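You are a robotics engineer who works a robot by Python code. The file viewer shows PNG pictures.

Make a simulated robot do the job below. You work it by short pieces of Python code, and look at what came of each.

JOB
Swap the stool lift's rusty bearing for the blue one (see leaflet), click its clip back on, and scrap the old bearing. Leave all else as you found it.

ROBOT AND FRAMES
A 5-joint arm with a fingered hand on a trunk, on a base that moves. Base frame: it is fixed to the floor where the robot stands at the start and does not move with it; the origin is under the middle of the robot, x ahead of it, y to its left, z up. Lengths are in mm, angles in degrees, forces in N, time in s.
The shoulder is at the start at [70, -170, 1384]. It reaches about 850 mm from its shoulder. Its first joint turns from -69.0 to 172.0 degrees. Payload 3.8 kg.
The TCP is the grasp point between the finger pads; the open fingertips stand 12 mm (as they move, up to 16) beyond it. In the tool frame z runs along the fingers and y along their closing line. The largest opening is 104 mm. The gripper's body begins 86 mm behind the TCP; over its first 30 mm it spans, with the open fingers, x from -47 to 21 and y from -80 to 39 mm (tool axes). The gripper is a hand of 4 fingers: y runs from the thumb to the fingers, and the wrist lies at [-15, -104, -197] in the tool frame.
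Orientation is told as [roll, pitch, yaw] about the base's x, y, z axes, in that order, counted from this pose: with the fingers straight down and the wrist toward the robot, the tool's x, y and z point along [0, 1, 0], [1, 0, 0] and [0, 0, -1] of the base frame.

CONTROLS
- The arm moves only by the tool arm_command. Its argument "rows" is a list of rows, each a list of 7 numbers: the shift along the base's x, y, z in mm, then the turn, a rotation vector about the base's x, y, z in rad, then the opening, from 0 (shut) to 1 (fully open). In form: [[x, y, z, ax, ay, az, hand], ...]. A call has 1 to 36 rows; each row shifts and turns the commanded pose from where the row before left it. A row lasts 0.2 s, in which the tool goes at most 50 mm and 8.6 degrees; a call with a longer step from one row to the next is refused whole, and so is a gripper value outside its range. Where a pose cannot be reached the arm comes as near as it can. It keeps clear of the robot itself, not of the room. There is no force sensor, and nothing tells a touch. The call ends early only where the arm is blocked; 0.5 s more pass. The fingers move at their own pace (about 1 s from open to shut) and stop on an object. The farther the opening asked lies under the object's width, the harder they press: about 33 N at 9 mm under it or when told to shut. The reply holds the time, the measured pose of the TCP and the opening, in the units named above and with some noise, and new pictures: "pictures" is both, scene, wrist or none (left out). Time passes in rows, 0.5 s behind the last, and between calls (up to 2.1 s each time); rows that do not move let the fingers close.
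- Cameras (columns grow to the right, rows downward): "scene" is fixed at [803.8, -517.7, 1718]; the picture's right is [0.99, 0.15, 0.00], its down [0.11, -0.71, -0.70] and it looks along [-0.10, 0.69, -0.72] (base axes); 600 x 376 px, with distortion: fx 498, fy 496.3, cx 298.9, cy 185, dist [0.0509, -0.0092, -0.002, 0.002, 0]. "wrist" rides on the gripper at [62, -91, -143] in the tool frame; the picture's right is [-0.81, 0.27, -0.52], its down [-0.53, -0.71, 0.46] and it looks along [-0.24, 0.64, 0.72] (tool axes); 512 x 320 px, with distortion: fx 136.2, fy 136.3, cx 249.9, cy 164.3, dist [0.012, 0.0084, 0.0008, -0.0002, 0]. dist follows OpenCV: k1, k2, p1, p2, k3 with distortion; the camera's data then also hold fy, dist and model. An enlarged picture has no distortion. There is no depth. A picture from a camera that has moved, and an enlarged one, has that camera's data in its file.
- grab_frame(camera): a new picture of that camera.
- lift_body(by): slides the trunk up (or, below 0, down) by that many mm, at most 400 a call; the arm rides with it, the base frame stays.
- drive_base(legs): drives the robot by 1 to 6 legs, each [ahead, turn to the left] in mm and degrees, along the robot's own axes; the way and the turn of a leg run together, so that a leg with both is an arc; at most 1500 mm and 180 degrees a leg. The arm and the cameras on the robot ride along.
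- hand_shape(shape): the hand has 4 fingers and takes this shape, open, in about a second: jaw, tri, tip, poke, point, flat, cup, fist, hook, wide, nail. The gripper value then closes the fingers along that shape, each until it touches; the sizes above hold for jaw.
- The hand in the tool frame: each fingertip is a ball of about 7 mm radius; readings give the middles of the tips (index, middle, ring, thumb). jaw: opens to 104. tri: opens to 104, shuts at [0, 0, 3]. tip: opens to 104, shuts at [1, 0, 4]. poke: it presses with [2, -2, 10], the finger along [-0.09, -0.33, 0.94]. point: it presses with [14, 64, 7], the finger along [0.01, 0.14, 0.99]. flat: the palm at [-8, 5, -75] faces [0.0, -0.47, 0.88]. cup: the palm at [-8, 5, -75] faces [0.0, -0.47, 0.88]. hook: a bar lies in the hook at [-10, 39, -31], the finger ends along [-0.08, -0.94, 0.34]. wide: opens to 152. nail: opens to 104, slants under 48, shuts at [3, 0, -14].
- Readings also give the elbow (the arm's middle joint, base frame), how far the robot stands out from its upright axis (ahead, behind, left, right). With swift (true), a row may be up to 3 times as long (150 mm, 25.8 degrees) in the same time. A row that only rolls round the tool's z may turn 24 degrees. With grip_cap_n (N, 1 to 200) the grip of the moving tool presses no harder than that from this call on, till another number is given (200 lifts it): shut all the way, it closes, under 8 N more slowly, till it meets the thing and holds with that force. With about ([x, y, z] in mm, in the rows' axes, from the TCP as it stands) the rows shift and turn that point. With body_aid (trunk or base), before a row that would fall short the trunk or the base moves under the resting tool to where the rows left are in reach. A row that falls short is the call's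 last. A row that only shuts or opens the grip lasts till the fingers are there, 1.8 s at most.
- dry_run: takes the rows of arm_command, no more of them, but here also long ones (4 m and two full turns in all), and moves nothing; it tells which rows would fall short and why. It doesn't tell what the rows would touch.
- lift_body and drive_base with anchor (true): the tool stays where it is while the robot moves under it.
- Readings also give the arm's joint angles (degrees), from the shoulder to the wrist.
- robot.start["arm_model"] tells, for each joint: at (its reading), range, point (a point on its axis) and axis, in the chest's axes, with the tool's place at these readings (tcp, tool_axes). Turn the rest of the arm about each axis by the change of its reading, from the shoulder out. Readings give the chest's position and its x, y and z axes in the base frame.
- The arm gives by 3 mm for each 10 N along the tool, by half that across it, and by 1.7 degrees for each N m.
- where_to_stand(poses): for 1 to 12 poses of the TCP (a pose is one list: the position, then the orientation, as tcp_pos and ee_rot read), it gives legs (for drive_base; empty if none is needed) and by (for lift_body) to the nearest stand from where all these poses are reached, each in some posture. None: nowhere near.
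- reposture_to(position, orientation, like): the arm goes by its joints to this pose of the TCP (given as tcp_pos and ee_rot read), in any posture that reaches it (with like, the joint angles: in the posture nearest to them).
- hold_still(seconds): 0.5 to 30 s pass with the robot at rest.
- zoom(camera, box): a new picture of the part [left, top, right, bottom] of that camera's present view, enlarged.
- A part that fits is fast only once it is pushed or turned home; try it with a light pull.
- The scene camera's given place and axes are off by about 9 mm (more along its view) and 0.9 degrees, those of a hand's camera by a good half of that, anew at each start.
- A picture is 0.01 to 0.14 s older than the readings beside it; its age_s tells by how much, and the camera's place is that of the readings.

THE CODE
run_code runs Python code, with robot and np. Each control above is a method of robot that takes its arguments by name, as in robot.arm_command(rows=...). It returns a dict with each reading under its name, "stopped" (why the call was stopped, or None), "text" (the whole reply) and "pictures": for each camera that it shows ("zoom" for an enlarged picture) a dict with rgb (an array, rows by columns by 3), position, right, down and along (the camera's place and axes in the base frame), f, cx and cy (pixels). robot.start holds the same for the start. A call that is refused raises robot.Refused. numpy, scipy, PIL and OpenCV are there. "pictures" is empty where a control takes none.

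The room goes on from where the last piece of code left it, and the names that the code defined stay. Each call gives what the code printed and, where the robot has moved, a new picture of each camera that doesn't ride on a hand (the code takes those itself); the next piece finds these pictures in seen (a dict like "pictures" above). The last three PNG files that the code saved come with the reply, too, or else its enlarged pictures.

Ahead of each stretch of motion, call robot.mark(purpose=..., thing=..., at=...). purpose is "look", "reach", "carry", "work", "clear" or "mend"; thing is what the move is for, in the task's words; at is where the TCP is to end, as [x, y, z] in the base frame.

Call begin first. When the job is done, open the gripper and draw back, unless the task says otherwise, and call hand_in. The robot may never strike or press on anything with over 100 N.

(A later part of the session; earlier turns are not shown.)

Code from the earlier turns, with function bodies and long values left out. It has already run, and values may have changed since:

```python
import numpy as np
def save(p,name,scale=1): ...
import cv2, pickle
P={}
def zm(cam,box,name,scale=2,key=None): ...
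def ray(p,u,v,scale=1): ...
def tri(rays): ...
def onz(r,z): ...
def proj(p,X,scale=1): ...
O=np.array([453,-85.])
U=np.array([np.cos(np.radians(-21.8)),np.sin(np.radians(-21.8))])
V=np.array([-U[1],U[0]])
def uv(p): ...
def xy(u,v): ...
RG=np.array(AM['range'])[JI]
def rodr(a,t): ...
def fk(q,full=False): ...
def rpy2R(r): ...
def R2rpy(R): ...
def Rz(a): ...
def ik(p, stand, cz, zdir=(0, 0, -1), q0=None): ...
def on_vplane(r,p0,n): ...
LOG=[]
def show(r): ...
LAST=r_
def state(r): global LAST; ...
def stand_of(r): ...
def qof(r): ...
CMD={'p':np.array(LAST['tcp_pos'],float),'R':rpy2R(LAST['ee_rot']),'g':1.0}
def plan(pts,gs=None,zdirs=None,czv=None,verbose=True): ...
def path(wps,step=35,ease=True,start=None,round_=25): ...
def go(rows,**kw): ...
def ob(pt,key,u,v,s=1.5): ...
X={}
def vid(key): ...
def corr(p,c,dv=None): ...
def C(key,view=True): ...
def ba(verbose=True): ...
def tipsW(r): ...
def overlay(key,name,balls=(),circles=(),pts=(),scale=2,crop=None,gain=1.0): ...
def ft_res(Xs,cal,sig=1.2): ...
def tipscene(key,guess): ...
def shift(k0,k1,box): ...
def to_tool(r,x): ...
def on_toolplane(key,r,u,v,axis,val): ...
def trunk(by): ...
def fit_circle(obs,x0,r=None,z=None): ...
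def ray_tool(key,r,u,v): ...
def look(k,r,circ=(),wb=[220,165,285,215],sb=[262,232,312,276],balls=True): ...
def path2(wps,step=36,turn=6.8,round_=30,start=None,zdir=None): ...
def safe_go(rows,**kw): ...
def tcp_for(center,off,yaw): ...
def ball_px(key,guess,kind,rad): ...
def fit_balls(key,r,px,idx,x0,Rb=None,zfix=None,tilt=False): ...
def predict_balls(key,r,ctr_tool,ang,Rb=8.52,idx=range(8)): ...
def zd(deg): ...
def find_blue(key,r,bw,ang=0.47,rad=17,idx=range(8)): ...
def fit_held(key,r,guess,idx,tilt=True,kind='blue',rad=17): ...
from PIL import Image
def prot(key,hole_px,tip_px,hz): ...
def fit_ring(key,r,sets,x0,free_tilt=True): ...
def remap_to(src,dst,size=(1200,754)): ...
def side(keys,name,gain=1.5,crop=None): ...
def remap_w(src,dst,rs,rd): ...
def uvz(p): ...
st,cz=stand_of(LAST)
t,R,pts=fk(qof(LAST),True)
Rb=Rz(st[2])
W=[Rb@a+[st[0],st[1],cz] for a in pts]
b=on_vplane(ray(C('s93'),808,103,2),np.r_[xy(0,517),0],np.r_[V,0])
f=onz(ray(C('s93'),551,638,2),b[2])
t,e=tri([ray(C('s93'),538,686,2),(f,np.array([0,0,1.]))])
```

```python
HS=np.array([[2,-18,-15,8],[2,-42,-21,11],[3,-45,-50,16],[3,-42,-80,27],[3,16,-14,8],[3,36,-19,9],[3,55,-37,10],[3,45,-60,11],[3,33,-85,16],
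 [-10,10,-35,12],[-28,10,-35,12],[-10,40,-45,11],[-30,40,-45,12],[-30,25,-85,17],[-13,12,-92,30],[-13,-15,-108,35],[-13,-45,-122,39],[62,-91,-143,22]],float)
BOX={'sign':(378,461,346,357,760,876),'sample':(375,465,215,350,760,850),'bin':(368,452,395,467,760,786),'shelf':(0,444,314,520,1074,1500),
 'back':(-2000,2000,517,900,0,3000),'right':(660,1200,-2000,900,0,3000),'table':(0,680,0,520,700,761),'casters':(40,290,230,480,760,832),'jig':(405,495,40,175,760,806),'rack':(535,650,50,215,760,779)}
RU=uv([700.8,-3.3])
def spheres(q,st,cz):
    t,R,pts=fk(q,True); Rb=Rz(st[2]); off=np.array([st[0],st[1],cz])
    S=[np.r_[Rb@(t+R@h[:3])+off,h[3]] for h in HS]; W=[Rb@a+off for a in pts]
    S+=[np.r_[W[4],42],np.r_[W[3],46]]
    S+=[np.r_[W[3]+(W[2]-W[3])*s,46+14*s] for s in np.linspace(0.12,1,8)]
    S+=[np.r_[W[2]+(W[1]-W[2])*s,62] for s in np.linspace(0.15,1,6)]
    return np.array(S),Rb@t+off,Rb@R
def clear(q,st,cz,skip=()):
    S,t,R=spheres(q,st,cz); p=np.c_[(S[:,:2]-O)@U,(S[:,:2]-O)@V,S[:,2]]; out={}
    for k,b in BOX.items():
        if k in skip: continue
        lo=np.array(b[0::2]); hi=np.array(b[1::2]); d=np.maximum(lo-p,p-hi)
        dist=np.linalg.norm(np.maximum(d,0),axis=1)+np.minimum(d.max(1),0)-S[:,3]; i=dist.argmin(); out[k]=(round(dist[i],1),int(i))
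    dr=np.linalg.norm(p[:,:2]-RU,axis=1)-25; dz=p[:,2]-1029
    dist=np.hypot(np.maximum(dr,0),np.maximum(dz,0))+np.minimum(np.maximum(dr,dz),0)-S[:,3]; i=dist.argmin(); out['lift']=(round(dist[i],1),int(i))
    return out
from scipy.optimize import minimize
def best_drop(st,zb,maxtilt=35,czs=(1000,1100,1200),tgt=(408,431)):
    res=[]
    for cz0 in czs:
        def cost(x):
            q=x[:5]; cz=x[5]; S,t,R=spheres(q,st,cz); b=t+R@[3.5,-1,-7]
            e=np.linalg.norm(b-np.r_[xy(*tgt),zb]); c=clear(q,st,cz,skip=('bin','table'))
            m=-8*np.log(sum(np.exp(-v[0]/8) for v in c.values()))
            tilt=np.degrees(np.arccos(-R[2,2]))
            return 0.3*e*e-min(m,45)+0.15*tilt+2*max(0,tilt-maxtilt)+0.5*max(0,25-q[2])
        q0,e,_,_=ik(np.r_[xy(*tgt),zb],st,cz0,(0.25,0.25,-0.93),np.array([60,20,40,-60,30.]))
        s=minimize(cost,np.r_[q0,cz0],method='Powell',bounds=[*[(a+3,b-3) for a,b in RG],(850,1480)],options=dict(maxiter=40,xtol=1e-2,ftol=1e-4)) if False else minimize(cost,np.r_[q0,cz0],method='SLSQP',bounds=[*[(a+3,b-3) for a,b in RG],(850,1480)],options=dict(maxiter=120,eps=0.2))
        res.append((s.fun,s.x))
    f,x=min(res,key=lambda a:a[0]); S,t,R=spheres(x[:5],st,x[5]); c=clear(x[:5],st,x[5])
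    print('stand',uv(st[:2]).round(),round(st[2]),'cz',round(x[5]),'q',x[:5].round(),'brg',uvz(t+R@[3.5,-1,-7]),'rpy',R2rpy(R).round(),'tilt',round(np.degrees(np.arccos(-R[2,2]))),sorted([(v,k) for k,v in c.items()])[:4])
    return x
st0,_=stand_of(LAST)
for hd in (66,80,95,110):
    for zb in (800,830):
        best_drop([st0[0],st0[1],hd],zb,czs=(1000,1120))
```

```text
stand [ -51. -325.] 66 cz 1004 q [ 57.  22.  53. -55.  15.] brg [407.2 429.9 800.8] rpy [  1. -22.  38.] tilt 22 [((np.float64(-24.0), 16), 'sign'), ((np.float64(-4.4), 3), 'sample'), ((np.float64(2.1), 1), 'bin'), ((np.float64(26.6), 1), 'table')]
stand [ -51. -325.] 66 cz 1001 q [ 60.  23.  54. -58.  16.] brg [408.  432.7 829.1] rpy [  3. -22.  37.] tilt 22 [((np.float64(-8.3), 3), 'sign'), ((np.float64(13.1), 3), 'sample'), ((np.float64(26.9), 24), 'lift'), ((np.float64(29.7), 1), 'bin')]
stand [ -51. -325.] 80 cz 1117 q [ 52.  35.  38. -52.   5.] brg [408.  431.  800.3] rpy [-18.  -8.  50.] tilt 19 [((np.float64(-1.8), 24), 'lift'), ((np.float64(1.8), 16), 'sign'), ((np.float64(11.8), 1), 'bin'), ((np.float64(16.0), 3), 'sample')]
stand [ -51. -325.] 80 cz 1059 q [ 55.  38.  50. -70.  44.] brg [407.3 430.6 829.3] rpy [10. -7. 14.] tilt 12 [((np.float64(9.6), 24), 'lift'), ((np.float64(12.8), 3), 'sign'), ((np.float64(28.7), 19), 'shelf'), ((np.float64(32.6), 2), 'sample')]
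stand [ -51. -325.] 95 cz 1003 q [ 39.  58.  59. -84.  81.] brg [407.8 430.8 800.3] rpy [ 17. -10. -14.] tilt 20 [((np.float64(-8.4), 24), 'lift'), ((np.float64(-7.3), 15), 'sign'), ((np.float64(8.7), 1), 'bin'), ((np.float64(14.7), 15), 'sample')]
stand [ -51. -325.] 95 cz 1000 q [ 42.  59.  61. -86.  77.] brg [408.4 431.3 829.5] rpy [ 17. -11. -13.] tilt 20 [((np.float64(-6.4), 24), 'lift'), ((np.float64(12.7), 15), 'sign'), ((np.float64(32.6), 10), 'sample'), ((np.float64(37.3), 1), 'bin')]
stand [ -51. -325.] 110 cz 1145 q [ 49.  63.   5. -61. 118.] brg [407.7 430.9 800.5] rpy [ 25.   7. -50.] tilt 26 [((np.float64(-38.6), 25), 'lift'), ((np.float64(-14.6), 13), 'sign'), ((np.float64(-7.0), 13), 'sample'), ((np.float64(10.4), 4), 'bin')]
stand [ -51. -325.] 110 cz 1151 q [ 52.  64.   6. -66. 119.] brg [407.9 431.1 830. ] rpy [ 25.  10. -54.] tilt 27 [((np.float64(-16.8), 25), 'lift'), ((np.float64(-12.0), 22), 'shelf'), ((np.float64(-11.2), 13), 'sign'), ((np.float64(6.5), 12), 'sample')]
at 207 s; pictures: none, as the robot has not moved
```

```python
import time
t0=time.time()
for u in (50,150,250):
    for hd in (45,70,95):
        s_=xy(u,-325); best_drop([s_[0],s_[1],hd],805,czs=(1100,))
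print(time.time()-t0)
```

```text
stand [  50. -325.] 45 cz 1099 q [ 67.  -9.  16. -20. -10.] brg [407.5 431.  804.8] rpy [ -6. -26.  60.] tilt 27 [((np.float64(-24.1), 16), 'sign'), ((np.float64(-12.9), 3), 'sample'), ((np.float64(4.1), 1), 'bin'), ((np.float64(27.5), 1), 'table')]
stand [  50. -325.] 70 cz 1120 q [ 43.  19.  60. -48.  12.] brg [407.7 430.8 805.9] rpy [ -4. -21.  52.] tilt 21 [((np.float64(-16.3), 16), 'sign'), ((np.float64(-4.4), 3), 'sample'), ((np.float64(8.4), 1), 'bin'), ((np.float64(32.5), 1), 'table')]
stand [  50. -325.] 95 cz 1148 q [ 43.  44.  46. -80.  69.] brg [407.3 431.3 804.1] rpy [ 3.  2. -1.] tilt 4 [((np.float64(16.5), 4), 'bin'), ((np.float64(19.3), 16), 'sign'), ((np.float64(24.3), 25), 'lift'), ((np.float64(30.9), 20), 'shelf')]
stand [ 150. -325.] 45 cz 1099 q [ 60. -16.  31. -33. -22.] brg [407.4 430.8 804.6] rpy [-12. -21.  75.] tilt 24 [((np.float64(-18.3), 3), 'sign'), ((np.float64(-9.8), 3), 'sample'), ((np.float64(7.7), 1), 'bin'), ((np.float64(31.1), 1), 'table')]
stand [ 150. -325.] 70 cz 1100 q [ 41.  11.  70. -54.   2.] brg [406.9 431.  805. ] rpy [ -7. -21.  64.] tilt 22 [((np.float64(-16.7), 16), 'sign'), ((np.float64(-7.1), 3), 'sample'), ((np.float64(8.2), 1), 'bin'), ((np.float64(21.3), 26), 'jig')]
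stand [ 150. -325.] 95 cz 1174 q [ 38.  37.  57. -81.  56.] brg [407.3 430.6 804.5] rpy [-1.  3. 18.] tilt 3 [((np.float64(16.7), 4), 'bin'), ((np.float64(20.4), 16), 'sign'), ((np.float64(28.1), 19), 'shelf'), ((np.float64(37.2), 3), 'sample')]
stand [ 250. -325.] 45 cz 1127 q [ 61. -20.  22. -35.  43.] brg [416.  427.9 804.4] rpy [39.  2. 30.] tilt 39 [((np.float64(-29.5), 16), 'sign'), ((np.float64(-4.8), 3), 'sample'), ((np.float64(8.2), 10), 'bin'), ((np.float64(32.9), 10), 'table')]
stand [ 250. -325.] 70 cz 1102 q [ 42.   2.  70. -57. -12.] brg [407.5 431.7 804.4] rpy [-12. -18.  79.] tilt 22 [((np.float64(-15.1), 3), 'sign'), ((np.float64(-5.7), 3), 'sample'), ((np.float64(8.9), 1), 'bin'), ((np.float64(15.8), 27), 'jig')]
stand [ 250. -325.] 95 cz 1238 q [ 30.  29.  62. -62.  33.] brg [408.3 431.  804.4] rpy [-5. -3. 53.] tilt 6 [((np.float64(5.2), 3), 'sign'), ((np.float64(17.6), 0), 'bin'), ((np.float64(19.4), 3), 'sample'), ((np.float64(23.1), 6), 'back')]
22.222985982894897
at 207 s; pictures: none, as the robot has not moved
```

```python
overlay('w0','a.png',gain=1.5); overlay('s0','b.png',gain=1.5); overlay('w1','c.png',gain=1.5)
for q in LOG[:8]: print(q['t'],q['robot x, y, heading'],q['stands out'],q['tcp_pos'],q.get('stopped'))
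```

```text
12.3 [286.4, -366.2, 66.0] [396.0, 272.0, 309.0, 309.0] [563.3, -130.0, 980.6] None
15.4 [286.4, -366.2, 66.0] [550.0, 272.0, 309.0, 309.0] [703.4, -7.8, 1061.5] None
16.7 [286.4, -366.3, 66.0] [550.0, 272.0, 309.0, 309.0] [701.6, -3.1, 1028.6] None
17.6 [286.4, -366.2, 66.0] [548.0, 272.0, 309.0, 309.0] [701.4, -1.9, 1025.5] None
19.7 [286.4, -366.3, 66.0] [544.0, 272.0, 309.0, 309.0] [701.0, -3.2, 1026.4] None
22.2 [286.4, -366.2, 66.0] [545.0, 272.0, 309.0, 309.0] [701.4, -3.7, 1053.8] None
24.2 [286.4, -366.2, 66.0] [544.0, 272.0, 309.0, 309.0] [703.3, -3.0, 1030.5] None
25.8 [286.4, -366.3, 66.0] [544.0, 272.0, 309.0, 309.0] [701.3, -1.6, 1026.3] None
at 207 s; pictures: a.png, b.png, c.png
```

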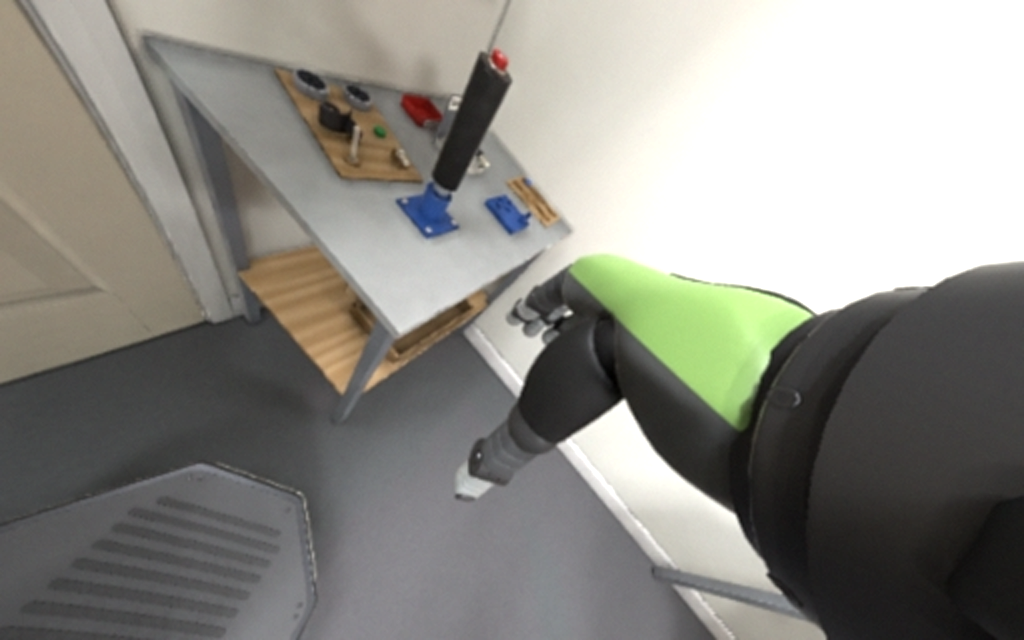

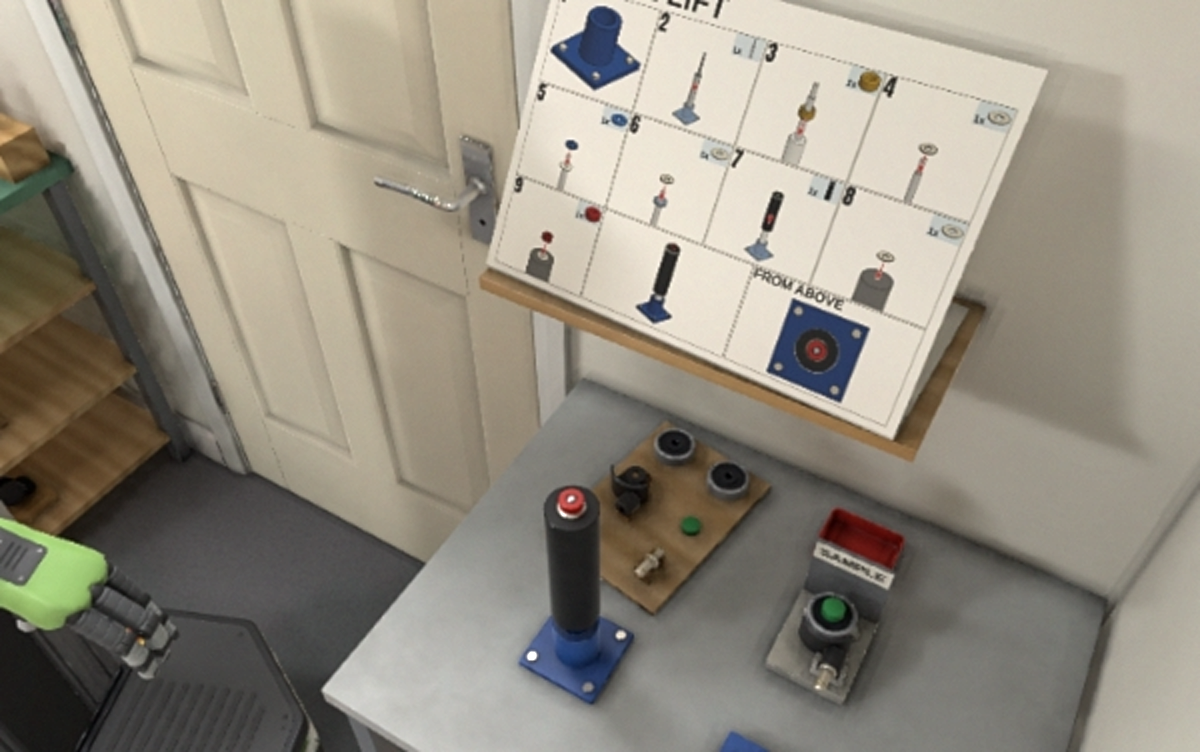

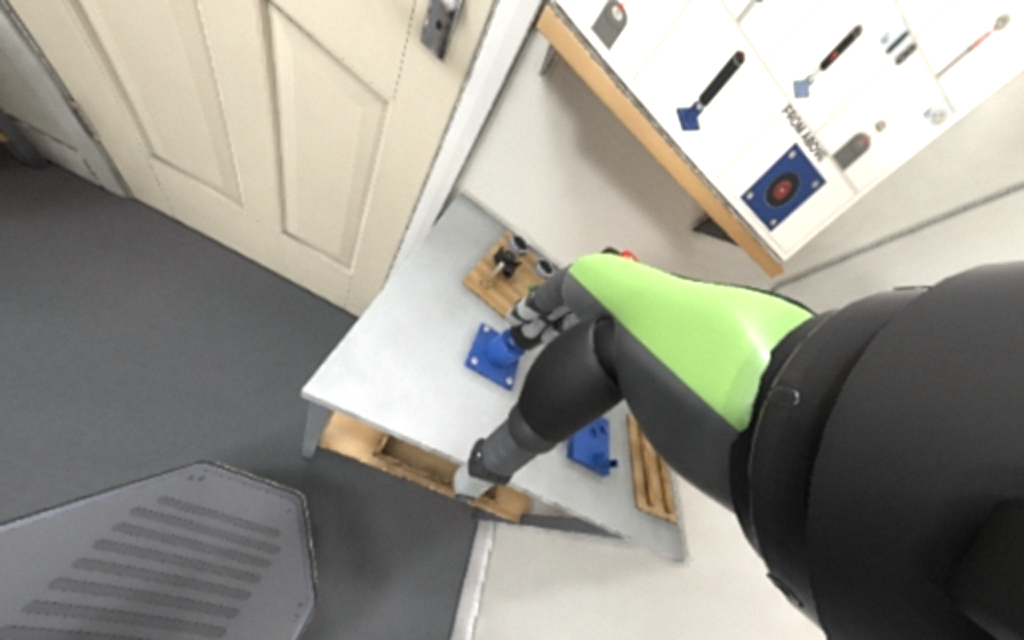

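```python
im=P['w1']['rgb']; crop=im[90:150,330:400]
Image.fromarray(np.clip(cv2.resize(crop,None,fx=14,fy=14,interpolation=cv2.INTER_CUBIC)*1.5,0,255).astype(np.uint8)).save('a.png')
wallp=np.r_[xy(0,517),0]
print('tip R',uvz(on_vplane(ray(C('w1'),693,229,2),wallp,np.r_[V,0])),'tip L',uvz(on_vplane(ray(C('w1'),541,75,2),wallp,np.r_[V,0])))
print(uvz(P['w1']['position']))
print([(k,uvz(P[k]['position']).tolist(),round(P[k]['f'])) for k in P if k[0]=='w' and P[k]['f']<300])
overlay('w0','b.png',[],[],[np.r_[xy(u,v),z] for u,v,z in [(443,314,1074),(443,517,1074),(410,431,785)]],gain=1.2,crop=(300,0,700,250))
```

```text
tip R [ 426.8  517.  1018.2] tip L [  20.   517.  1016.9]
[  51.9  -90.4 1123.4]
[('w0', [-194.5, -90.0, 1124.7], 136), ('w_tab', [-194.5, -90.0, 1124.7], 250), ('w_rob', [-194.5, -90.0, 1124.7], 225), ('w_rob2', [-194.5, -90.0, 1124.7], 281), ('w1', [51.9, -90.4, 1123.4], 136), ('w2', [112.8, 103.4, 1206.7], 136), ('w35f', [231.5, 24.7, 910.4], 136), ('w41f', [504.1, 203.4, 1144.1], 136), ('w42f', [504.4, 202.8, 949.7], 136), ('w46f', [505.2, 228.8, 922.8], 136), ('w71f', [440.2, 213.7, 951.3], 136), ('w92', [113.6, 105.2, 1195.0], 136)]
at 207 s; pictures: a.png, b.png
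```

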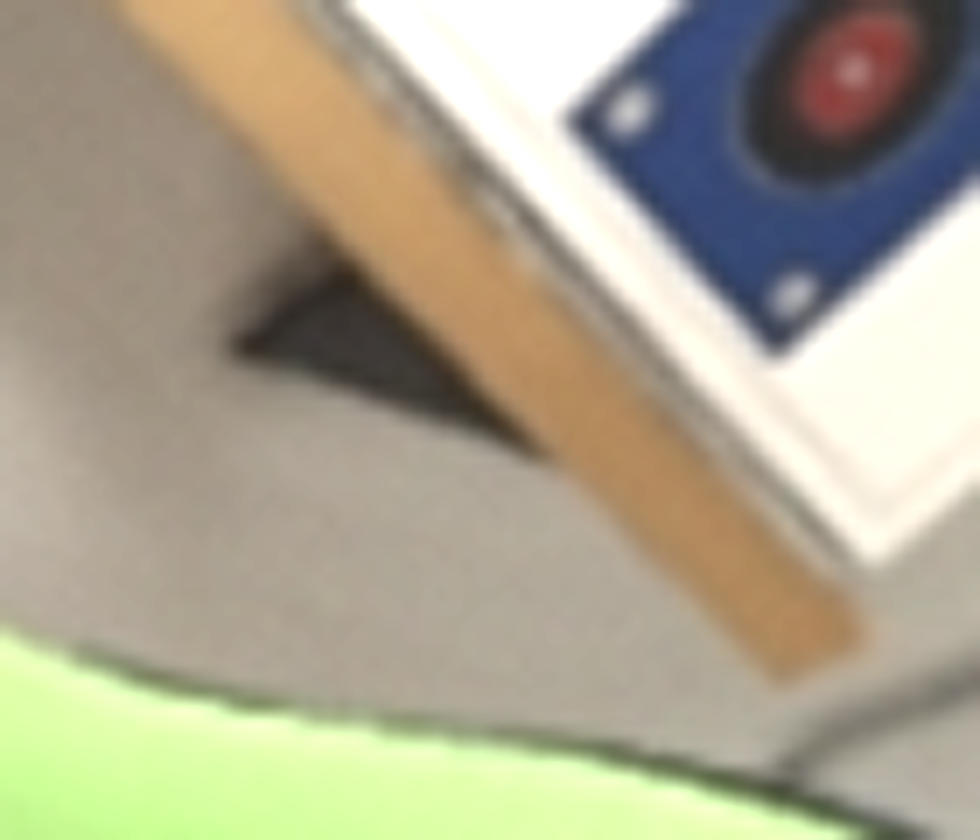

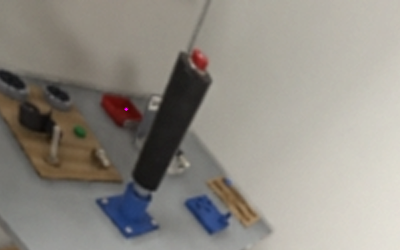

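```python
overlay('w_rob','a.png',gain=1.5); overlay('s_rob','b.png',gain=1.5); overlay('w_rob2','c.png',gain=1.5)
for nm,a,b in [('c1',(210,463),(250,622)),('c2',(303,492),(303,708))]:
    x,e=tri([ray(C('w0'),*a,2),ray(C('s0'),*b,2)]); print(nm,x,e)
zb=x[2]
for p in [(0,527),(210,463),(303,492),(316,600),(300,638)]: 
    q_=onz(ray(C('w0'),*p,2),zb); print(q_.round(),np.hypot(*q_[:2]).round())
print('leg foot',uvz(onz(ray(C('w0'),338,424,2),0)),uvz(onz(ray(C('w1'),307,457,2),0)))
x,e=tri([ray(C('w0'),488,295,2),ray(C('w1'),520,520,2)]); print('low shelf',uvz(x),e)
```

```text
c1 [259.4  37.2 604.8] [np.float64(25.573587900422048), np.float64(25.573587900422122)]
c2 [300.2 -51.8 531.3] [np.float64(66.6267700143052), np.float64(66.6267700143053)]
[155. 128. 531.] 200.0
[247.  30. 531.] 249.0
[251. -97. 531.] 269.0
[ 150. -195.  531.] 246.0
[ 117. -200.  531.] 232.0
leg foot [-0.4 17.6  0. ] [11.9 16.9  0. ]
low shelf [548.8  24.2 416.3] [np.float64(13.286094294823878), np.float64(13.28609429482379)]
at 207 s; pictures: a.png, b.png, c.png
```

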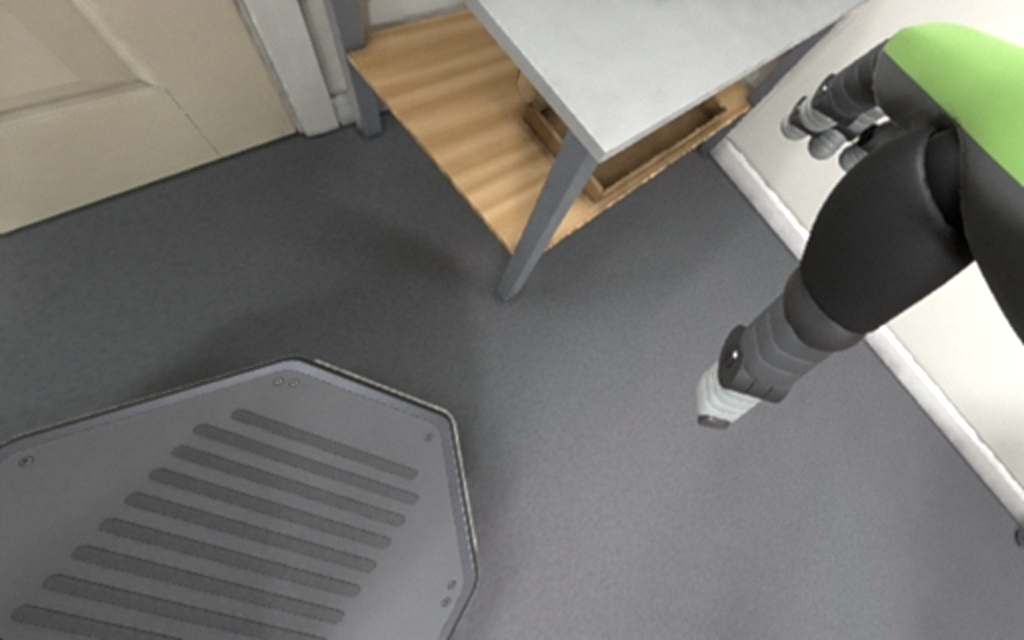

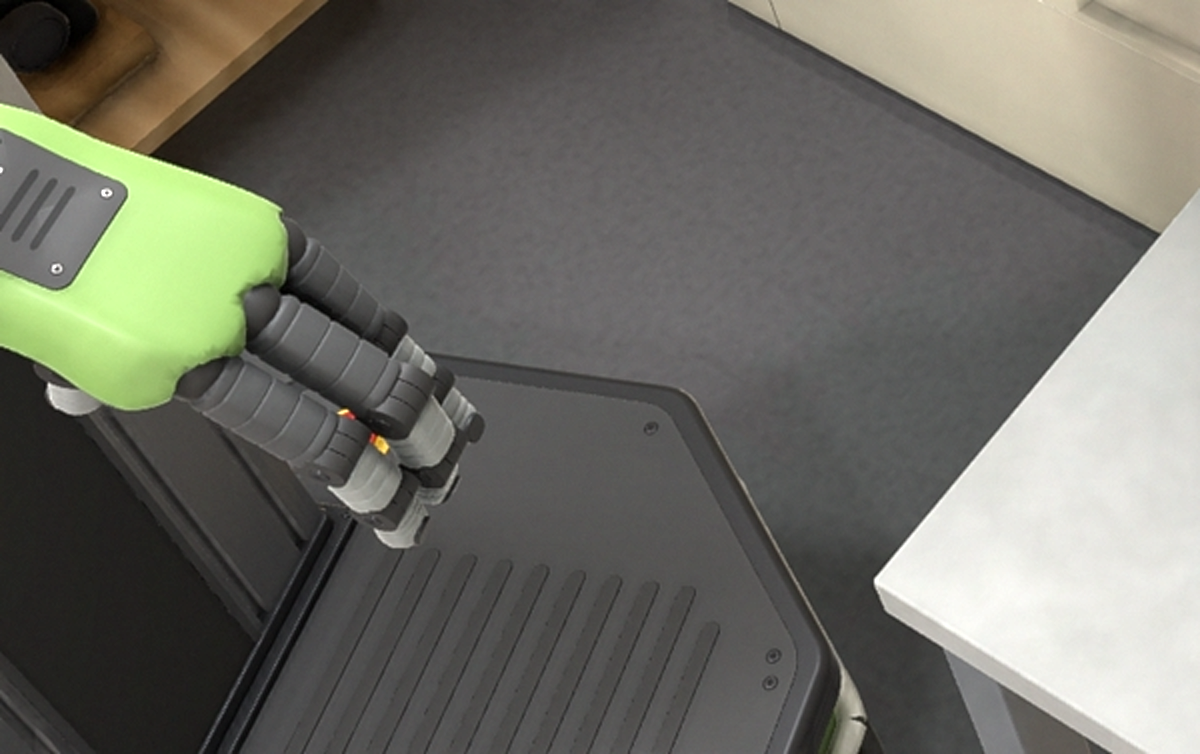

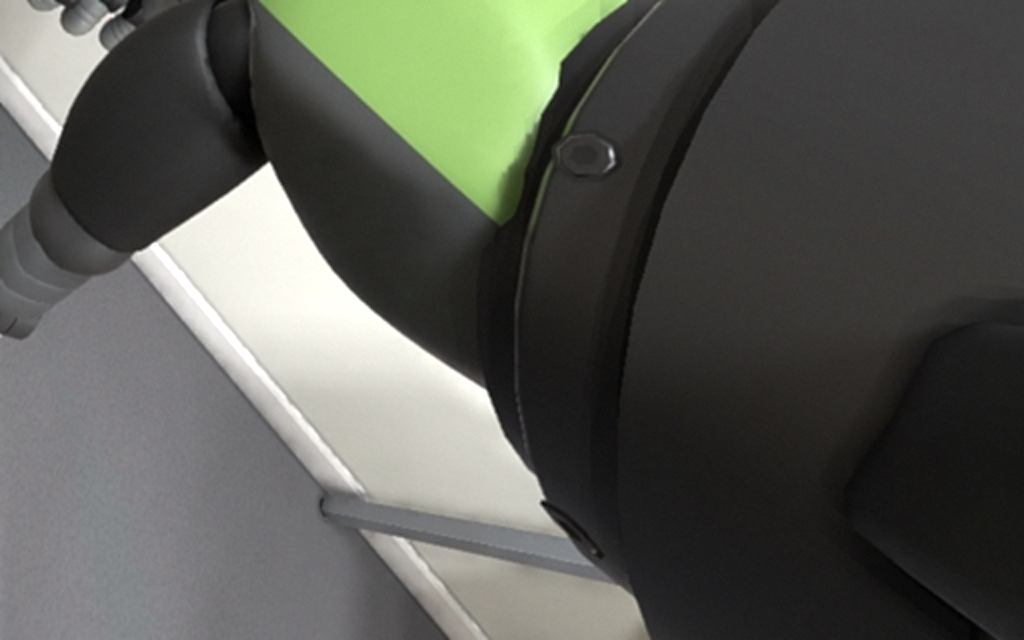

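```python
pf=onz(ray(C('w0'),655,573,2),0); print('pole foot',uvz(pf),'cam',uvz(np.array([803.8,-517.7,1718])))
BOX['brk1']=(418,434,430,517,1015,1074); BOX['brk2']=(418,434,340,430,1043,1074)
pu,pv=uv(pf); BOX['pole']=(pu-25,pu+25,pv-25,pv+25,0,1800); BOX['cam']=(440,pu+25,-330,-230,1650,1800)
RB=np.array([1023.4,-190.0])
def vert(st,cz,p,q0):
    q,e,rp,_=ik(p,st,cz,(0,0,-1),q0); return q,e,rp
for u in (50,100,150,200):
  for hd in (85,90,95,100):
    s_=xy(u,-315); st=[s_[0],s_[1],hd]; best=None
    for cz in (1050,1100,1150,1200,1250):
        q,e,rp=vert(st,cz,np.r_[xy(408,431),798],np.array([40,35,55,-80,55.]))
        if e>0.5: continue
        c=clear(q,st,cz,skip=('bin','table')); m=min((v[0],k) for k,v in c.items())
        q2,e2,rp2=vert(st,cz,np.r_[RB,768],np.array([10,55,80,-90,100.]))
        c2=clear(q2,st,cz,skip=('rack','table')); m2=min((v[0],k) for k,v in c2.items())
        if best is None or m[0]>best[0]-1: best=(m[0],f"u {u} hd {hd} cz {cz} drop q {q.round()} yaw {rp[2]:.0f} {m} | pick e {e2:.1f} q {q2.round()} yaw {rp2[2]:.0f} {m2}")
    print(best[1] if best else (u,hd,'none'))
```

```text
pole foot [  626.2 -1511.1     0. ] cam [ 486.4 -271.5 1718. ]
u 50 hd 85 cz 1250 drop q [ 46.  31.  29. -49.  37.] yaw 30 (np.float64(14.5), 'sign') | pick e 24.3 q [ 46.  45.   2. -90. 133.] yaw -93 (np.float64(38.7), 'right')
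u 50 hd 90 cz 1150 drop q [ 41.  40.  52. -77.  53.] yaw 15 (np.float64(18.4), 'sign') | pick e 41.8 q [  53.   56.    2. -106.  135.] yaw -105 (np.float64(5.1), 'right')
u 50 hd 95 cz 1150 drop q [ 39.  45.  50. -81.  65.] yaw 4 (np.float64(22.7), 'sign') | pick e 55.6 q [  48.   59.    2. -105.  129.] yaw -98 (np.float64(21.4), 'right')
u 50 hd 100 cz 1050 drop q [ 45.  53.  54. -99.  70.] yaw -9 (np.float64(20.5), 'lift') | pick e 54.2 q [  56.   73.    2. -115.  129.] yaw -110 (np.float64(-17.6), 'right')
u 100 hd 85 cz 1250 drop q [ 41.  28.  41. -54.  36.] yaw 35 (np.float64(13.5), 'sign') | pick e 0.8 q [-66.  91.  98. -37. 138.] yaw 32 (np.float64(29.7), 'jig')
u 100 hd 90 cz 1250 drop q [ 36.  33.  45. -59.  47.] yaw 28 (np.float64(15.0), 'sign') | pick e 15.3 q [-66.  84.  97. -42. 140.] yaw 26 (np.float64(21.0), 'jig')
u 100 hd 95 cz 1150 drop q [ 36.  42.  59. -85.  63.] yaw 10 (np.float64(20.0), 'sign') | pick e 96.9 q [-66.  81. 112. -81. 153.] yaw 10 (np.float64(-38.2), 'jig')
u 100 hd 100 cz 1150 drop q [ 36.  46.  54. -90.  76.] yaw -4 (np.float64(26.4), 'sign') | pick e 108.0 q [-66.  75. 110. -85. 154.] yaw 6 (np.float64(-48.0), 'jig')
u 150 hd 85 cz 1200 drop q [ 39.  26.  58. -67.  35.] yaw 39 (np.float64(12.0), 'sign') | pick e 41.9 q [  -9.   44.  103. -114.  113.] yaw -29 (np.float64(-8.5), 'jig')
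u 150 hd 90 cz 1250 drop q [ 34.  30.  52. -61.  44.] yaw 35 (np.float64(13.6), 'sign') | pick e 6.8 q [-66.  86. 106. -48. 139.] yaw 30 (np.float64(0.6), 'right')
u 150 hd 95 cz 1200 drop q [ 32.  37.  61. -77.  58.] yaw 22 (np.float64(16.4), 'sign') | pick e 53.3 q [-66.  81. 113. -70. 148.] yaw 18 (np.float64(-12.8), 'jig')
u 150 hd 100 cz 1150 drop q [ 33.  43.  63. -92.  72.] yaw 5 (np.float64(22.1), 'sign') | pick e 93.9 q [-66.  76. 120. -90. 153.] yaw 10 (np.float64(-41.2), 'jig')
u 200 hd 85 cz 1250 drop q [ 38.  21.  52. -58.  28.] yaw 48 (np.float64(8.6), 'sign') | pick e 13.6 q [ -15.   40.  106. -101.  108.] yaw -16 (np.float64(5.9), 'jig')
u 200 hd 90 cz 1150 drop q [ 36.  29.  70. -81.  41.] yaw 37 (np.float64(12.7), 'sign') | pick e 56.0 q [ -22.   51.  122. -115.  113.] yaw -9 (np.float64(-18.8), 'jig')
u 200 hd 95 cz 1250 drop q [ 29.  32.  58. -66.  50.] yaw 35 (np.float64(13.6), 'sign') | pick e 7.4 q [-66.  82. 112. -57. 140.] yaw 30 (np.float64(-34.2), 'right')
u 200 hd 100 cz 1150 drop q [ 31.  40.  70. -91.  66.] yaw 16 (np.float64(18.0), 'sign') | pick e 77.2 q [-66.  79. 127. -93. 152.] yaw 15 (np.float64(-32.4), 'jig')
at 207 s; pictures: none, as the robot has not moved
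```

```python
del BOX['pole'], BOX['cam']
t0=time.time()
def best_vert(st,p,czs,q0s,skip):
    best=None
    for cz in czs:
        for q0 in q0s:
            q,e,rp=vert(st,cz,p,np.array(q0,float))
            if e>0.3 or q[2]<15 or abs(q[3])>111: continue
            c=clear(q,st,cz,skip=skip); m=min((float(v[0]),k) for k,v in c.items())
            if best is None or m[0]>best[0][0]: best=(m,cz,q.round().tolist(),round(rp[2]))
    return best
for u in (0,50,100,150):
  for hd in (70,75,80,85,90):
    s_=xy(u,-308); st=[s_[0],s_[1],hd]
    a=best_vert(st,np.r_[xy(408,431),805],(1100,1150,1200,1250),[[45,35,45,-70,45]],('bin','table'))
    b=best_vert(st,np.r_[RB,768],(1100,1150,1200,1250,1300),[[15,45,75,-90,85]],('rack','table'))
    print(u,hd,'drop',a,'| pick',b)
print(time.time()-t0)
```

```text
0 70 drop ((13.8, 'sign'), 1100, [62.0, 22.0, 38.0, -65.0, 17.0], 37) | pick ((38.3, 'jig'), 1200, [41.0, 39.0, 35.0, -109.0, 129.0], -93)
0 75 drop ((16.4, 'sign'), 1100, [57.0, 28.0, 45.0, -70.0, 25.0], 31) | pick ((32.7, 'jig'), 1300, [32.0, 38.0, 27.0, -85.0, 119.0], -72)
0 80 drop ((19.8, 'sign'), 1100, [53.0, 34.0, 49.0, -75.0, 34.0], 24) | pick None
0 85 drop ((18.0, 'lift'), 1100, [49.0, 39.0, 51.0, -79.0, 43.0], 16) | pick None
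0 90 drop ((10.8, 'lift'), 1100, [46.0, 45.0, 51.0, -83.0, 54.0], 7) | pick None
50 70 drop ((12.1, 'sign'), 1100, [57.0, 18.0, 48.0, -71.0, 17.0], 41) | pick ((17.5, 'jig'), 1250, [10.0, 37.0, 78.0, -97.0, 99.0], -38)
50 75 drop ((14.3, 'sign'), 1100, [53.0, 24.0, 54.0, -75.0, 24.0], 35) | pick None
50 80 drop ((17.4, 'sign'), 1100, [49.0, 30.0, 58.0, -79.0, 33.0], 29) | pick None
50 85 drop ((21.8, 'sign'), 1100, [46.0, 36.0, 60.0, -83.0, 43.0], 21) | pick None
50 90 drop ((25.0, 'sign'), 1100, [43.0, 42.0, 60.0, -87.0, 54.0], 11) | pick ((32.7, 'jig'), 1300, [-53.0, 69.0, 79.0, -20.0, 113.0], 36)
100 70 drop ((8.7, 'brk2'), 1100, [55.0, 15.0, 55.0, -74.0, 14.0], 47) | pick ((17.6, 'jig'), 1300, [-5.0, 36.0, 88.0, -70.0, 75.0], 2)
100 75 drop ((12.0, 'sign'), 1100, [51.0, 21.0, 60.0, -78.0, 22.0], 41) | pick ((15.2, 'jig'), 1300, [-2.0, 37.0, 83.0, -87.0, 99.0], -24)
100 80 drop ((14.6, 'sign'), 1100, [47.0, 27.0, 64.0, -81.0, 30.0], 35) | pick None
100 85 drop ((18.3, 'sign'), 1100, [44.0, 33.0, 67.0, -85.0, 40.0], 27) | pick None
100 90 drop ((23.1, 'sign'), 1100, [41.0, 38.0, 67.0, -90.0, 51.0], 18) | pick ((32.5, 'jig'), 1300, [-53.0, 68.0, 89.0, -31.0, 112.0], 36)
150 70 drop ((2.9, 'brk2'), 1100, [53.0, 11.0, 59.0, -76.0, 11.0], 53) | pick ((22.8, 'jig'), 1300, [-9.0, 33.0, 95.0, -66.0, 64.0], 17)
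150 75 drop ((7.5, 'brk2'), 1100, [50.0, 17.0, 64.0, -79.0, 18.0], 48) | pick ((19.3, 'jig'), 1300, [-13.0, 37.0, 96.0, -71.0, 79.0], 8)
150 80 drop ((11.8, 'sign'), 1100, [46.0, 23.0, 68.0, -83.0, 26.0], 42) | pick None
150 85 drop ((14.7, 'sign'), 1100, [43.0, 29.0, 71.0, -87.0, 36.0], 35) | pick ((-20.6, 'right'), 1250, [-59.0, 83.0, 106.0, -41.0, 121.0], 40)
150 90 drop ((18.9, 'sign'), 1100, [40.0, 35.0, 73.0, -91.0, 47.0], 26) | pick ((-0.2, 'right'), 1300, [-50.0, 64.0, 97.0, -38.0, 106.0], 38)
3.45672345161438
at 207 s; pictures: none, as the robot has not moved
```

```python
def allc(st,p,cz,q0=(55,30,40,-70,30),skip=('bin','table')):
    q,e,rp=vert(st,cz,p,np.array(q0,float))
    if e>0.3: return None
    c=clear(q,st,cz,skip=skip)
    return q.round().tolist(),round(rp[2]),[(k,float(v[0]),v[1]) for k,v in sorted(c.items(),key=lambda kv:kv[1][0])[:3]]
for (u,v) in ((-51,-325),(-52,-300)):
  for hd in (66,72,78,84):
    s_=xy(u,v); st=[s_[0],s_[1],hd]
    for cz in (1000,1060,1120):
        print(u,v,hd,cz,allc(st,np.r_[xy(405,428),805],cz))
```

```text
-51 -325 66 1000 None
-51 -325 66 1060 None
-51 -325 66 1120 None
-51 -325 72 1000 None
-51 -325 72 1060 None
-51 -325 72 1120 None
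-51 -325 78 1000 ([73.0, 35.0, 31.0, -71.0, 16.0], 31, [('lift', -1.4, 25), ('sign', 13.3, 3), ('shelf', 25.8, 19)])
-51 -325 78 1060 ([68.0, 34.0, 28.0, -64.0, 20.0], 29, [('lift', -3.5, 25), ('sign', 14.2, 3), ('shelf', 25.8, 19)])
-51 -325 78 1120 None
-51 -325 84 1000 ([67.0, 42.0, 38.0, -77.0, 26.0], 23, [('lift', -8.6, 25), ('sign', 17.6, 3), ('shelf', 25.8, 19)])
-51 -325 84 1060 ([62.0, 41.0, 35.0, -70.0, 31.0], 21, [('lift', -11.1, 25), ('sign', 19.1, 3), ('shelf', 25.8, 19)])
-51 -325 84 1120 ([60.0, 40.0, 26.0, -60.0, 32.0], 22, [('lift', -15.2, 25), ('sign', 18.5, 3), ('shelf', 22.3, 20)])
-52 -300 66 1000 ([76.0, 22.0, 30.0, -70.0, 9.0], 38, [('lift', 9.4, 25), ('sign', 10.4, 3), ('brk2', 21.5, 19)])
-52 -300 66 1060 ([72.0, 21.0, 26.0, -62.0, 11.0], 37, [('lift', 8.1, 25), ('sign', 10.8, 3), ('brk2', 22.8, 19)])
-52 -300 66 1120 None
-52 -300 72 1000 ([69.0, 29.0, 41.0, -77.0, 17.0], 31, [('lift', 4.0, 25), ('sign', 13.3, 3), ('shelf', 25.8, 19)])
-52 -300 72 1060 ([64.0, 28.0, 38.0, -70.0, 20.0], 30, [('lift', 2.9, 25), ('sign', 14.0, 3), ('shelf', 25.8, 19)])
-52 -300 72 1120 ([62.0, 28.0, 31.0, -60.0, 21.0], 30, [('lift', 0.6, 25), ('sign', 13.8, 3), ('shelf', 24.4, 20)])
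-52 -300 78 1000 ([64.0, 36.0, 47.0, -82.0, 25.0], 24, [('lift', -0.9, 25), ('sign', 17.3, 3), ('shelf', 25.8, 19)])
-52 -300 78 1060 ([59.0, 36.0, 45.0, -75.0, 30.0], 22, [('lift', -2.3, 25), ('sign', 18.4, 3), ('shelf', 25.8, 19)])
-52 -300 78 1120 ([56.0, 34.0, 39.0, -67.0, 32.0], 22, [('lift', -4.7, 25), ('sign', 18.2, 3), ('shelf', 25.8, 19)])
-52 -300 84 1000 ([60.0, 44.0, 50.0, -86.0, 35.0], 15, [('lift', -6.8, 26), ('sign', 22.1, 16), ('shelf', 25.8, 19)])
-52 -300 84 1060 ([55.0, 43.0, 47.0, -80.0, 41.0], 13, [('lift', -8.6, 25), ('sign', 22.8, 16), ('shelf', 25.8, 19)])
-52 -300 84 1120 ([51.0, 41.0, 42.0, -72.0, 43.0], 13, [('lift', -12.0, 25), ('sign', 22.7, 16), ('shelf', 25.8, 19)])
at 207 s; pictures: none, as the robot has not moved
```

```python
for (u,v,hd) in ((25,-305,66),(25,-305,70),(50,-305,66),(50,-305,70),(75,-305,70)):
    s_=xy(u,v); st=[s_[0],s_[1],hd]
    for cz in (1120,1160,1200,1240):
        print(u,hd,cz,'DROP',allc(st,np.r_[xy(404,433),812],cz),'\n              PICK',allc(st,np.r_[RB,768],cz,(12,38,75,-90,85),('rack','table')))
```

```text
25 66 1120 DROP ([62.0, 15.0, 37.0, -63.0, 12.0], 43, [('brk2', 10.8, 19), ('sign', 15.4, 3), ('shelf', 18.8, 19)]) 
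              PICK None
25 66 1160 DROP ([62.0, 15.0, 28.0, -55.0, 11.0], 44, [('brk2', 10.0, 19), ('sign', 15.2, 3), ('shelf', 16.0, 20)]) 
              PICK ([19.0, 39.0, 83.0, -110.0, 94.0], -44, [('jig', 19.2, 2), ('right', 29.3, 6), ('sample', 53.0, 17)])
25 66 1200 DROP None 
              PICK ([14.0, 38.0, 82.0, -100.0, 90.0], -35, [('jig', 16.7, 2), ('right', 27.2, 6), ('sample', 48.4, 17)])
25 66 1240 DROP None 
              PICK ([10.0, 37.0, 80.0, -88.0, 84.0], -24, [('jig', 15.2, 2), ('right', 26.3, 6), ('sample', 49.9, 17)])
25 70 1120 DROP ([58.0, 20.0, 44.0, -67.0, 17.0], 39, [('brk2', 16.2, 19), ('sign', 16.8, 3), ('shelf', 18.8, 19)]) 
              PICK None
25 70 1160 DROP ([57.0, 19.0, 37.0, -60.0, 17.0], 40, [('brk2', 15.4, 19), ('sign', 16.6, 3), ('shelf', 18.3, 20)]) 
              PICK None
25 70 1200 DROP ([59.0, 19.0, 26.0, -50.0, 16.0], 41, [('shelf', 12.7, 20), ('brk2', 13.6, 19), ('sign', 16.1, 3)]) 
              PICK None
25 70 1240 DROP None 
              PICK None
50 66 1120 DROP ([60.0, 13.0, 42.0, -66.0, 11.0], 45, [('brk2', 7.8, 19), ('sign', 14.7, 3), ('shelf', 18.8, 19)]) 
              PICK None
50 66 1160 DROP ([59.0, 13.0, 35.0, -58.0, 11.0], 46, [('brk2', 7.3, 19), ('sign', 14.6, 3), ('shelf', 18.4, 20)]) 
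              PICK ([15.0, 39.0, 91.0, -110.0, 91.0], -36, [('jig', 17.1, 2), ('right', 27.4, 6), ('sample', 48.8, 17)])
50 66 1200 DROP ([62.0, 13.0, 21.0, -47.0, 10.0], 47, [('brk2', 6.0, 19), ('shelf', 12.0, 20), ('sign', 14.3, 3)]) 
              PICK ([10.0, 38.0, 89.0, -100.0, 87.0], -27, [('jig', 15.5, 2), ('right', 26.4, 6), ('sample', 48.6, 17)])
50 66 1240 DROP None 
              PICK ([6.0, 37.0, 87.0, -87.0, 81.0], -17, [('jig', 14.9, 2), ('right', 26.8, 6), ('sample', 54.8, 17)])
50 70 1120 DROP ([56.0, 18.0, 48.0, -69.0, 17.0], 41, [('brk2', 12.9, 19), ('sign', 16.0, 3), ('shelf', 18.8, 19)]) 
              PICK None
50 70 1160 DROP ([55.0, 18.0, 43.0, -63.0, 17.0], 42, [('brk2', 12.2, 19), ('sign', 15.8, 3), ('shelf', 18.8, 19)]) 
              PICK None
50 70 1200 DROP ([55.0, 17.0, 34.0, -54.0, 16.0], 43, [('brk2', 10.9, 19), ('shelf', 15.4, 20), ('sign', 15.5, 3)]) 
              PICK None
50 70 1240 DROP None 
              PICK ([14.0, 37.0, 75.0, -104.0, 106.0], -50, [('jig', 21.3, 2), ('right', 31.5, 6), ('sample', 58.6, 17)])
75 70 1120 DROP ([55.0, 16.0, 51.0, -71.0, 16.0], 44, [('brk2', 9.3, 19), ('sign', 15.1, 3), ('shelf', 18.8, 19)]) 
              PICK None
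75 70 1160 DROP ([53.0, 16.0, 46.0, -65.0, 16.0], 45, [('brk2', 8.7, 19), ('sign', 14.9, 3), ('shelf', 18.8, 19)]) 
              PICK None
75 70 1200 DROP ([53.0, 15.0, 39.0, -57.0, 15.0], 45, [('brk2', 7.7, 19), ('sign', 14.7, 3), ('shelf', 17.3, 20)]) 
              PICK None
75 70 1240 DROP ([56.0, 15.0, 25.0, -45.0, 14.0], 47, [('brk2', 6.0, 19), ('shelf', 10.8, 20), ('sign', 14.3, 3)]) 
              PICK ([6.0, 37.0, 87.0, -98.0, 96.0], -32, [('jig', 16.2, 2), ('right', 26.7, 6), ('sample', 48.0, 17)])
at 207 s; pictures: none, as the robot has not moved
```

```python
s_=xy(35,-308)
for cz in (1130,1150,1180):
    for hd in (58,61,64):
        print(cz,hd,'PICK',allc([s_[0],s_[1],hd],np.r_[RB,768],cz,(12,38,75,-90,85),('rack','table')),' hover',allc([s_[0],s_[1],hd],np.r_[RB,830],cz,(12,38,75,-90,85),('rack','table')))
    for hd in (78,82,86):
        print(cz,hd,'DROP',allc([s_[0],s_[1],hd],np.r_[xy(405,433),805],cz))
```

```text
1130 58 PICK ([19.0, 34.0, 96.0, -99.0, 62.0], -10, [('jig', 15.3, 2), ('right', 28.1, 6), ('sample', 62.1, 17)])  hover ([25.0, 36.0, 100.0, -110.0, 61.0], -14, [('right', 27.2, 6), ('jig', 44.0, 1), ('sample', 106.7, 2)])
1130 61 PICK ([18.0, 37.0, 95.0, -104.0, 72.0], -20, [('jig', 14.9, 2), ('right', 26.6, 6), ('sample', 52.9, 17)])  hover ([24.0, 39.0, 98.0, -115.0, 71.0], -24, [('right', 26.3, 6), ('jig', 44.0, 1), ('sample', 100.4, 2)])
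1130 64 PICK ([19.0, 39.0, 92.0, -110.0, 83.0], -32, [('jig', 16.2, 2), ('right', 26.7, 6), ('sample', 48.0, 17)])  hover None
1130 78 DROP ([50.0, 28.0, 51.0, -71.0, 30.0], 31, [('sign', 18.3, 3), ('shelf', 25.8, 19), ('back', 28.4, 6)])
1130 82 DROP ([47.0, 33.0, 53.0, -75.0, 38.0], 25, [('sign', 21.3, 3), ('shelf', 25.8, 19), ('back', 31.7, 6)])
1130 86 DROP ([45.0, 37.0, 55.0, -78.0, 46.0], 19, [('sign', 24.0, 16), ('shelf', 25.8, 19), ('lift', 34.5, 25)])
1150 58 PICK ([17.0, 34.0, 95.0, -95.0, 61.0], -9, [('jig', 15.5, 2), ('right', 28.5, 6), ('sample', 64.4, 17)])  hover ([23.0, 35.0, 99.0, -107.0, 62.0], -13, [('right', 27.4, 6), ('jig', 44.1, 1), ('sample', 107.3, 2)])
1150 61 PICK ([16.0, 36.0, 94.0, -100.0, 71.0], -17, [('jig', 14.9, 2), ('right', 26.8, 6), ('sample', 54.8, 17)])  hover ([22.0, 38.0, 97.0, -112.0, 72.0], -23, [('right', 26.3, 6), ('jig', 44.0, 1), ('sample', 101.1, 2)])
1150 64 PICK ([16.0, 38.0, 91.0, -106.0, 83.0], -29, [('jig', 15.7, 2), ('right', 26.5, 6), ('sample', 48.2, 17)])  hover None
1150 78 DROP ([50.0, 28.0, 48.0, -68.0, 30.0], 31, [('sign', 18.1, 3), ('shelf', 25.8, 19), ('back', 28.1, 6)])
1150 82 DROP ([46.0, 32.0, 51.0, -71.0, 38.0], 26, [('sign', 21.0, 3), ('shelf', 25.8, 19), ('back', 31.4, 6)])
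1150 86 DROP ([44.0, 37.0, 53.0, -75.0, 46.0], 19, [('sign', 23.8, 16), ('shelf', 25.8, 19), ('lift', 33.7, 25)])
1180 58 PICK ([15.0, 33.0, 92.0, -88.0, 60.0], -5, [('jig', 15.9, 2), ('right', 29.5, 6), ('sample', 68.5, 17)])  hover ([20.0, 34.0, 97.0, -101.0, 62.0], -11, [('right', 27.9, 6), ('jig', 44.2, 1), ('sample', 108.8, 2)])
1180 61 PICK ([13.0, 35.0, 91.0, -93.0, 70.0], -14, [('jig', 15.1, 2), ('right', 27.4, 6), ('sample', 58.6, 17)])  hover ([19.0, 37.0, 96.0, -106.0, 72.0], -21, [('right', 26.5, 6), ('jig', 44.0, 1), ('sample', 102.5, 2)])
1180 64 PICK ([13.0, 38.0, 89.0, -99.0, 81.0], -25, [('jig', 15.2, 2), ('right', 26.3, 6), ('sample', 49.7, 17)])  hover ([20.0, 39.0, 93.0, -113.0, 83.0], -33, [('right', 26.9, 6), ('jig', 44.7, 1), ('sample', 95.3, 2)])
1180 78 DROP ([49.0, 27.0, 43.0, -62.0, 30.0], 32, [('sign', 17.6, 3), ('shelf', 24.3, 20), ('back', 27.6, 6)])
1180 82 DROP ([46.0, 31.0, 47.0, -66.0, 37.0], 27, [('sign', 20.3, 3), ('shelf', 24.6, 20), ('back', 30.6, 6)])
1180 86 DROP ([42.0, 36.0, 49.0, -69.0, 46.0], 21, [('sign', 23.4, 16), ('shelf', 24.7, 20), ('lift', 32.1, 25)])
at 207 s; pictures: none, as the robot has not moved
```

```python
def sim_legs(st,legs,n=12):
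    x,y,h=st; out=[]
    for a,tn in legs:
        for i in range(n):
            hm=np.radians(h+tn/n/2); x+=a/n*np.cos(hm); y+=a/n*np.sin(hm); h+=tn/n; out.append([x,y,h])
    return out
st,cz=stand_of(LAST); q=qof(LAST)
legs=[[-130,0],[0,-53],[176,47.5]]
tr=sim_legs(st,legs)
print('end',uv(tr[-1][:2]),tr[-1][2])
print(min((float(v[0]),k,v[1]) for s in tr for k,v in clear(q,s,cz).items()), min((float(v[0]),k,v[1]) for s in tr for k,v in clear(q,s,cz,skip=('lift',)).items()))
def drive(legs):
    s0,_=stand_of(LAST); r=state(robot.drive_base(legs=legs)); s1,_=stand_of(r)
    Rd=Rz(s1[2]-s0[2]); CMD['p']=Rd@(CMD['p']-[s0[0],s0[1],0])+[s1[0],s1[1],0]; CMD['R']=Rd@CMD['R']
    print('stand',np.round(s1,1),uv(s1[:2]).round(1),'cmd',CMD['p'],R2rpy(CMD['R']),'meas',r['tcp_pos'],r['ee_rot'],'w',r['gripper_width'],'t',r['t'],r['stopped'])
    return r
robot.mark(purpose='reach',thing='rusty bearing',at=[1022.5,-192.5,768.0])
r=drive(legs)
print(r['text'])
```

```text
end [  33.2 -308.5] 60.56485345731905
(28.5, 'lift', 4) (28.5, 'lift', 4)
stand [ 367.9 -384.5   60.2] [  32.2 -309.7] cmd [ 822.8  -69.5 1051. ] [-0.   0.  39.6] meas [824.8, -71.2, 1052.3] [-0.1, -0.2, 39.4] w 30.4 t 213.5 None
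t: 213.5
tcp_pos: [824.8, -71.2, 1052.3]
ee_rot: [-0.1, -0.2, 39.4]
gripper_width: 30.4
shape: nail
fingertips: [[1.7, 22.3, -13.0], [-8.5, -3.9, -46.9], [-24.9, -6.6, -55.8], [0.8, -22.5, -15.3]]
joint angles: [16.3, 13.2, 0.0, 123.9, 0.0, -105.3, 21.0]
elbow: [674.4, -342.2, 1054.0]
trunk travel left (down, up): [-814.0, 126.0]
robot x, y, heading: [366.7, -388.1, 60.0]
stands out: [564.0, 272.0, 309.0, 309.0]
chest position: [367.9, -384.5, 1361.9]
chest axes: [[0.4975, 0.8675, -0.0007], [-0.8675, 0.4975, -0.0001], [0.0003, 0.0006, 1.0]]
at 213 s; pictures: scene
```

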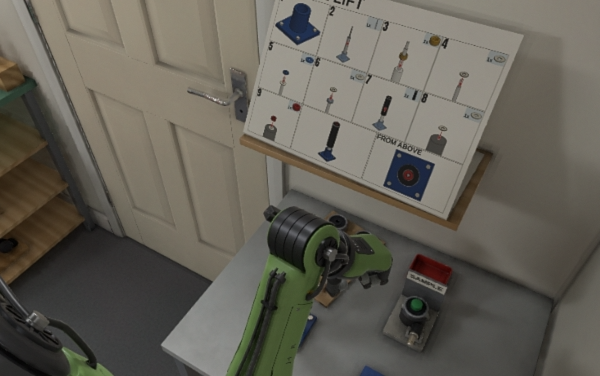

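```python
zm('wrist',[110,130,330,270],'a.png',key='w95')
overlay('w95','a.png',[],[((700.6,-3.0,1027.5),10),((1023.4,-190,778.4),12.3)],[X[k] for k in ('A','B','C','D','green','jig','rk1','rk4')],gain=1.4)
st,cz=stand_of(LAST)
q,e,rp,_=ik([1022.5,-192.5,768],st,1172,(0,0,-1),np.array([13,35,91,-93,70.])); print(q,e,rp)
tg=tcp_for(RB,(2.7,-0.6),rp[2]); print(tg)
pts=path2([[tg[0]-1,tg[1],1005]],step=40)
rows=plan(pts,0.30)
q=qof(LAST); worst=[]
for p in pts:
    q,e,_,_=ik(p,st,cz,(0,0,-1),q); worst.append(min((float(v[0]),k,v[1]) for k,v in clear(q,st,cz).items()))
print(min(worst), 'trunk down:',min(min((float(v[0]),k,v[1]) for k,v in clear(q,st,z).items()) for z in np.linspace(cz,cz-190,10)))
print(robot.dry_run(rows=rows)['text'])
```

```text
[ 14.4  35.2  91.8 -93.5  67.9] 2.536938446789868e-13 [ -0.    0.  -12.9]
[1023.4 -192.8]
rows 11 ik worst 0.0 end q [  18.7   36.5   95.4 -103.5   69.6] yaw -18.2 max step 26.4 max turn 6.4
(26.6, 'right', 6) trunk down: (26.6, 'right', 6)
every row is in reach
fingertips at the last pose, as now bent (base frame): [[1045.0, -199.0, 1020.0], [1017.0, -201.0, 1053.0], [1009.0, -216.0, 1062.0], [1002.0, -186.0, 1021.0]]
at 213 s; pictures: scene, a.png
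```

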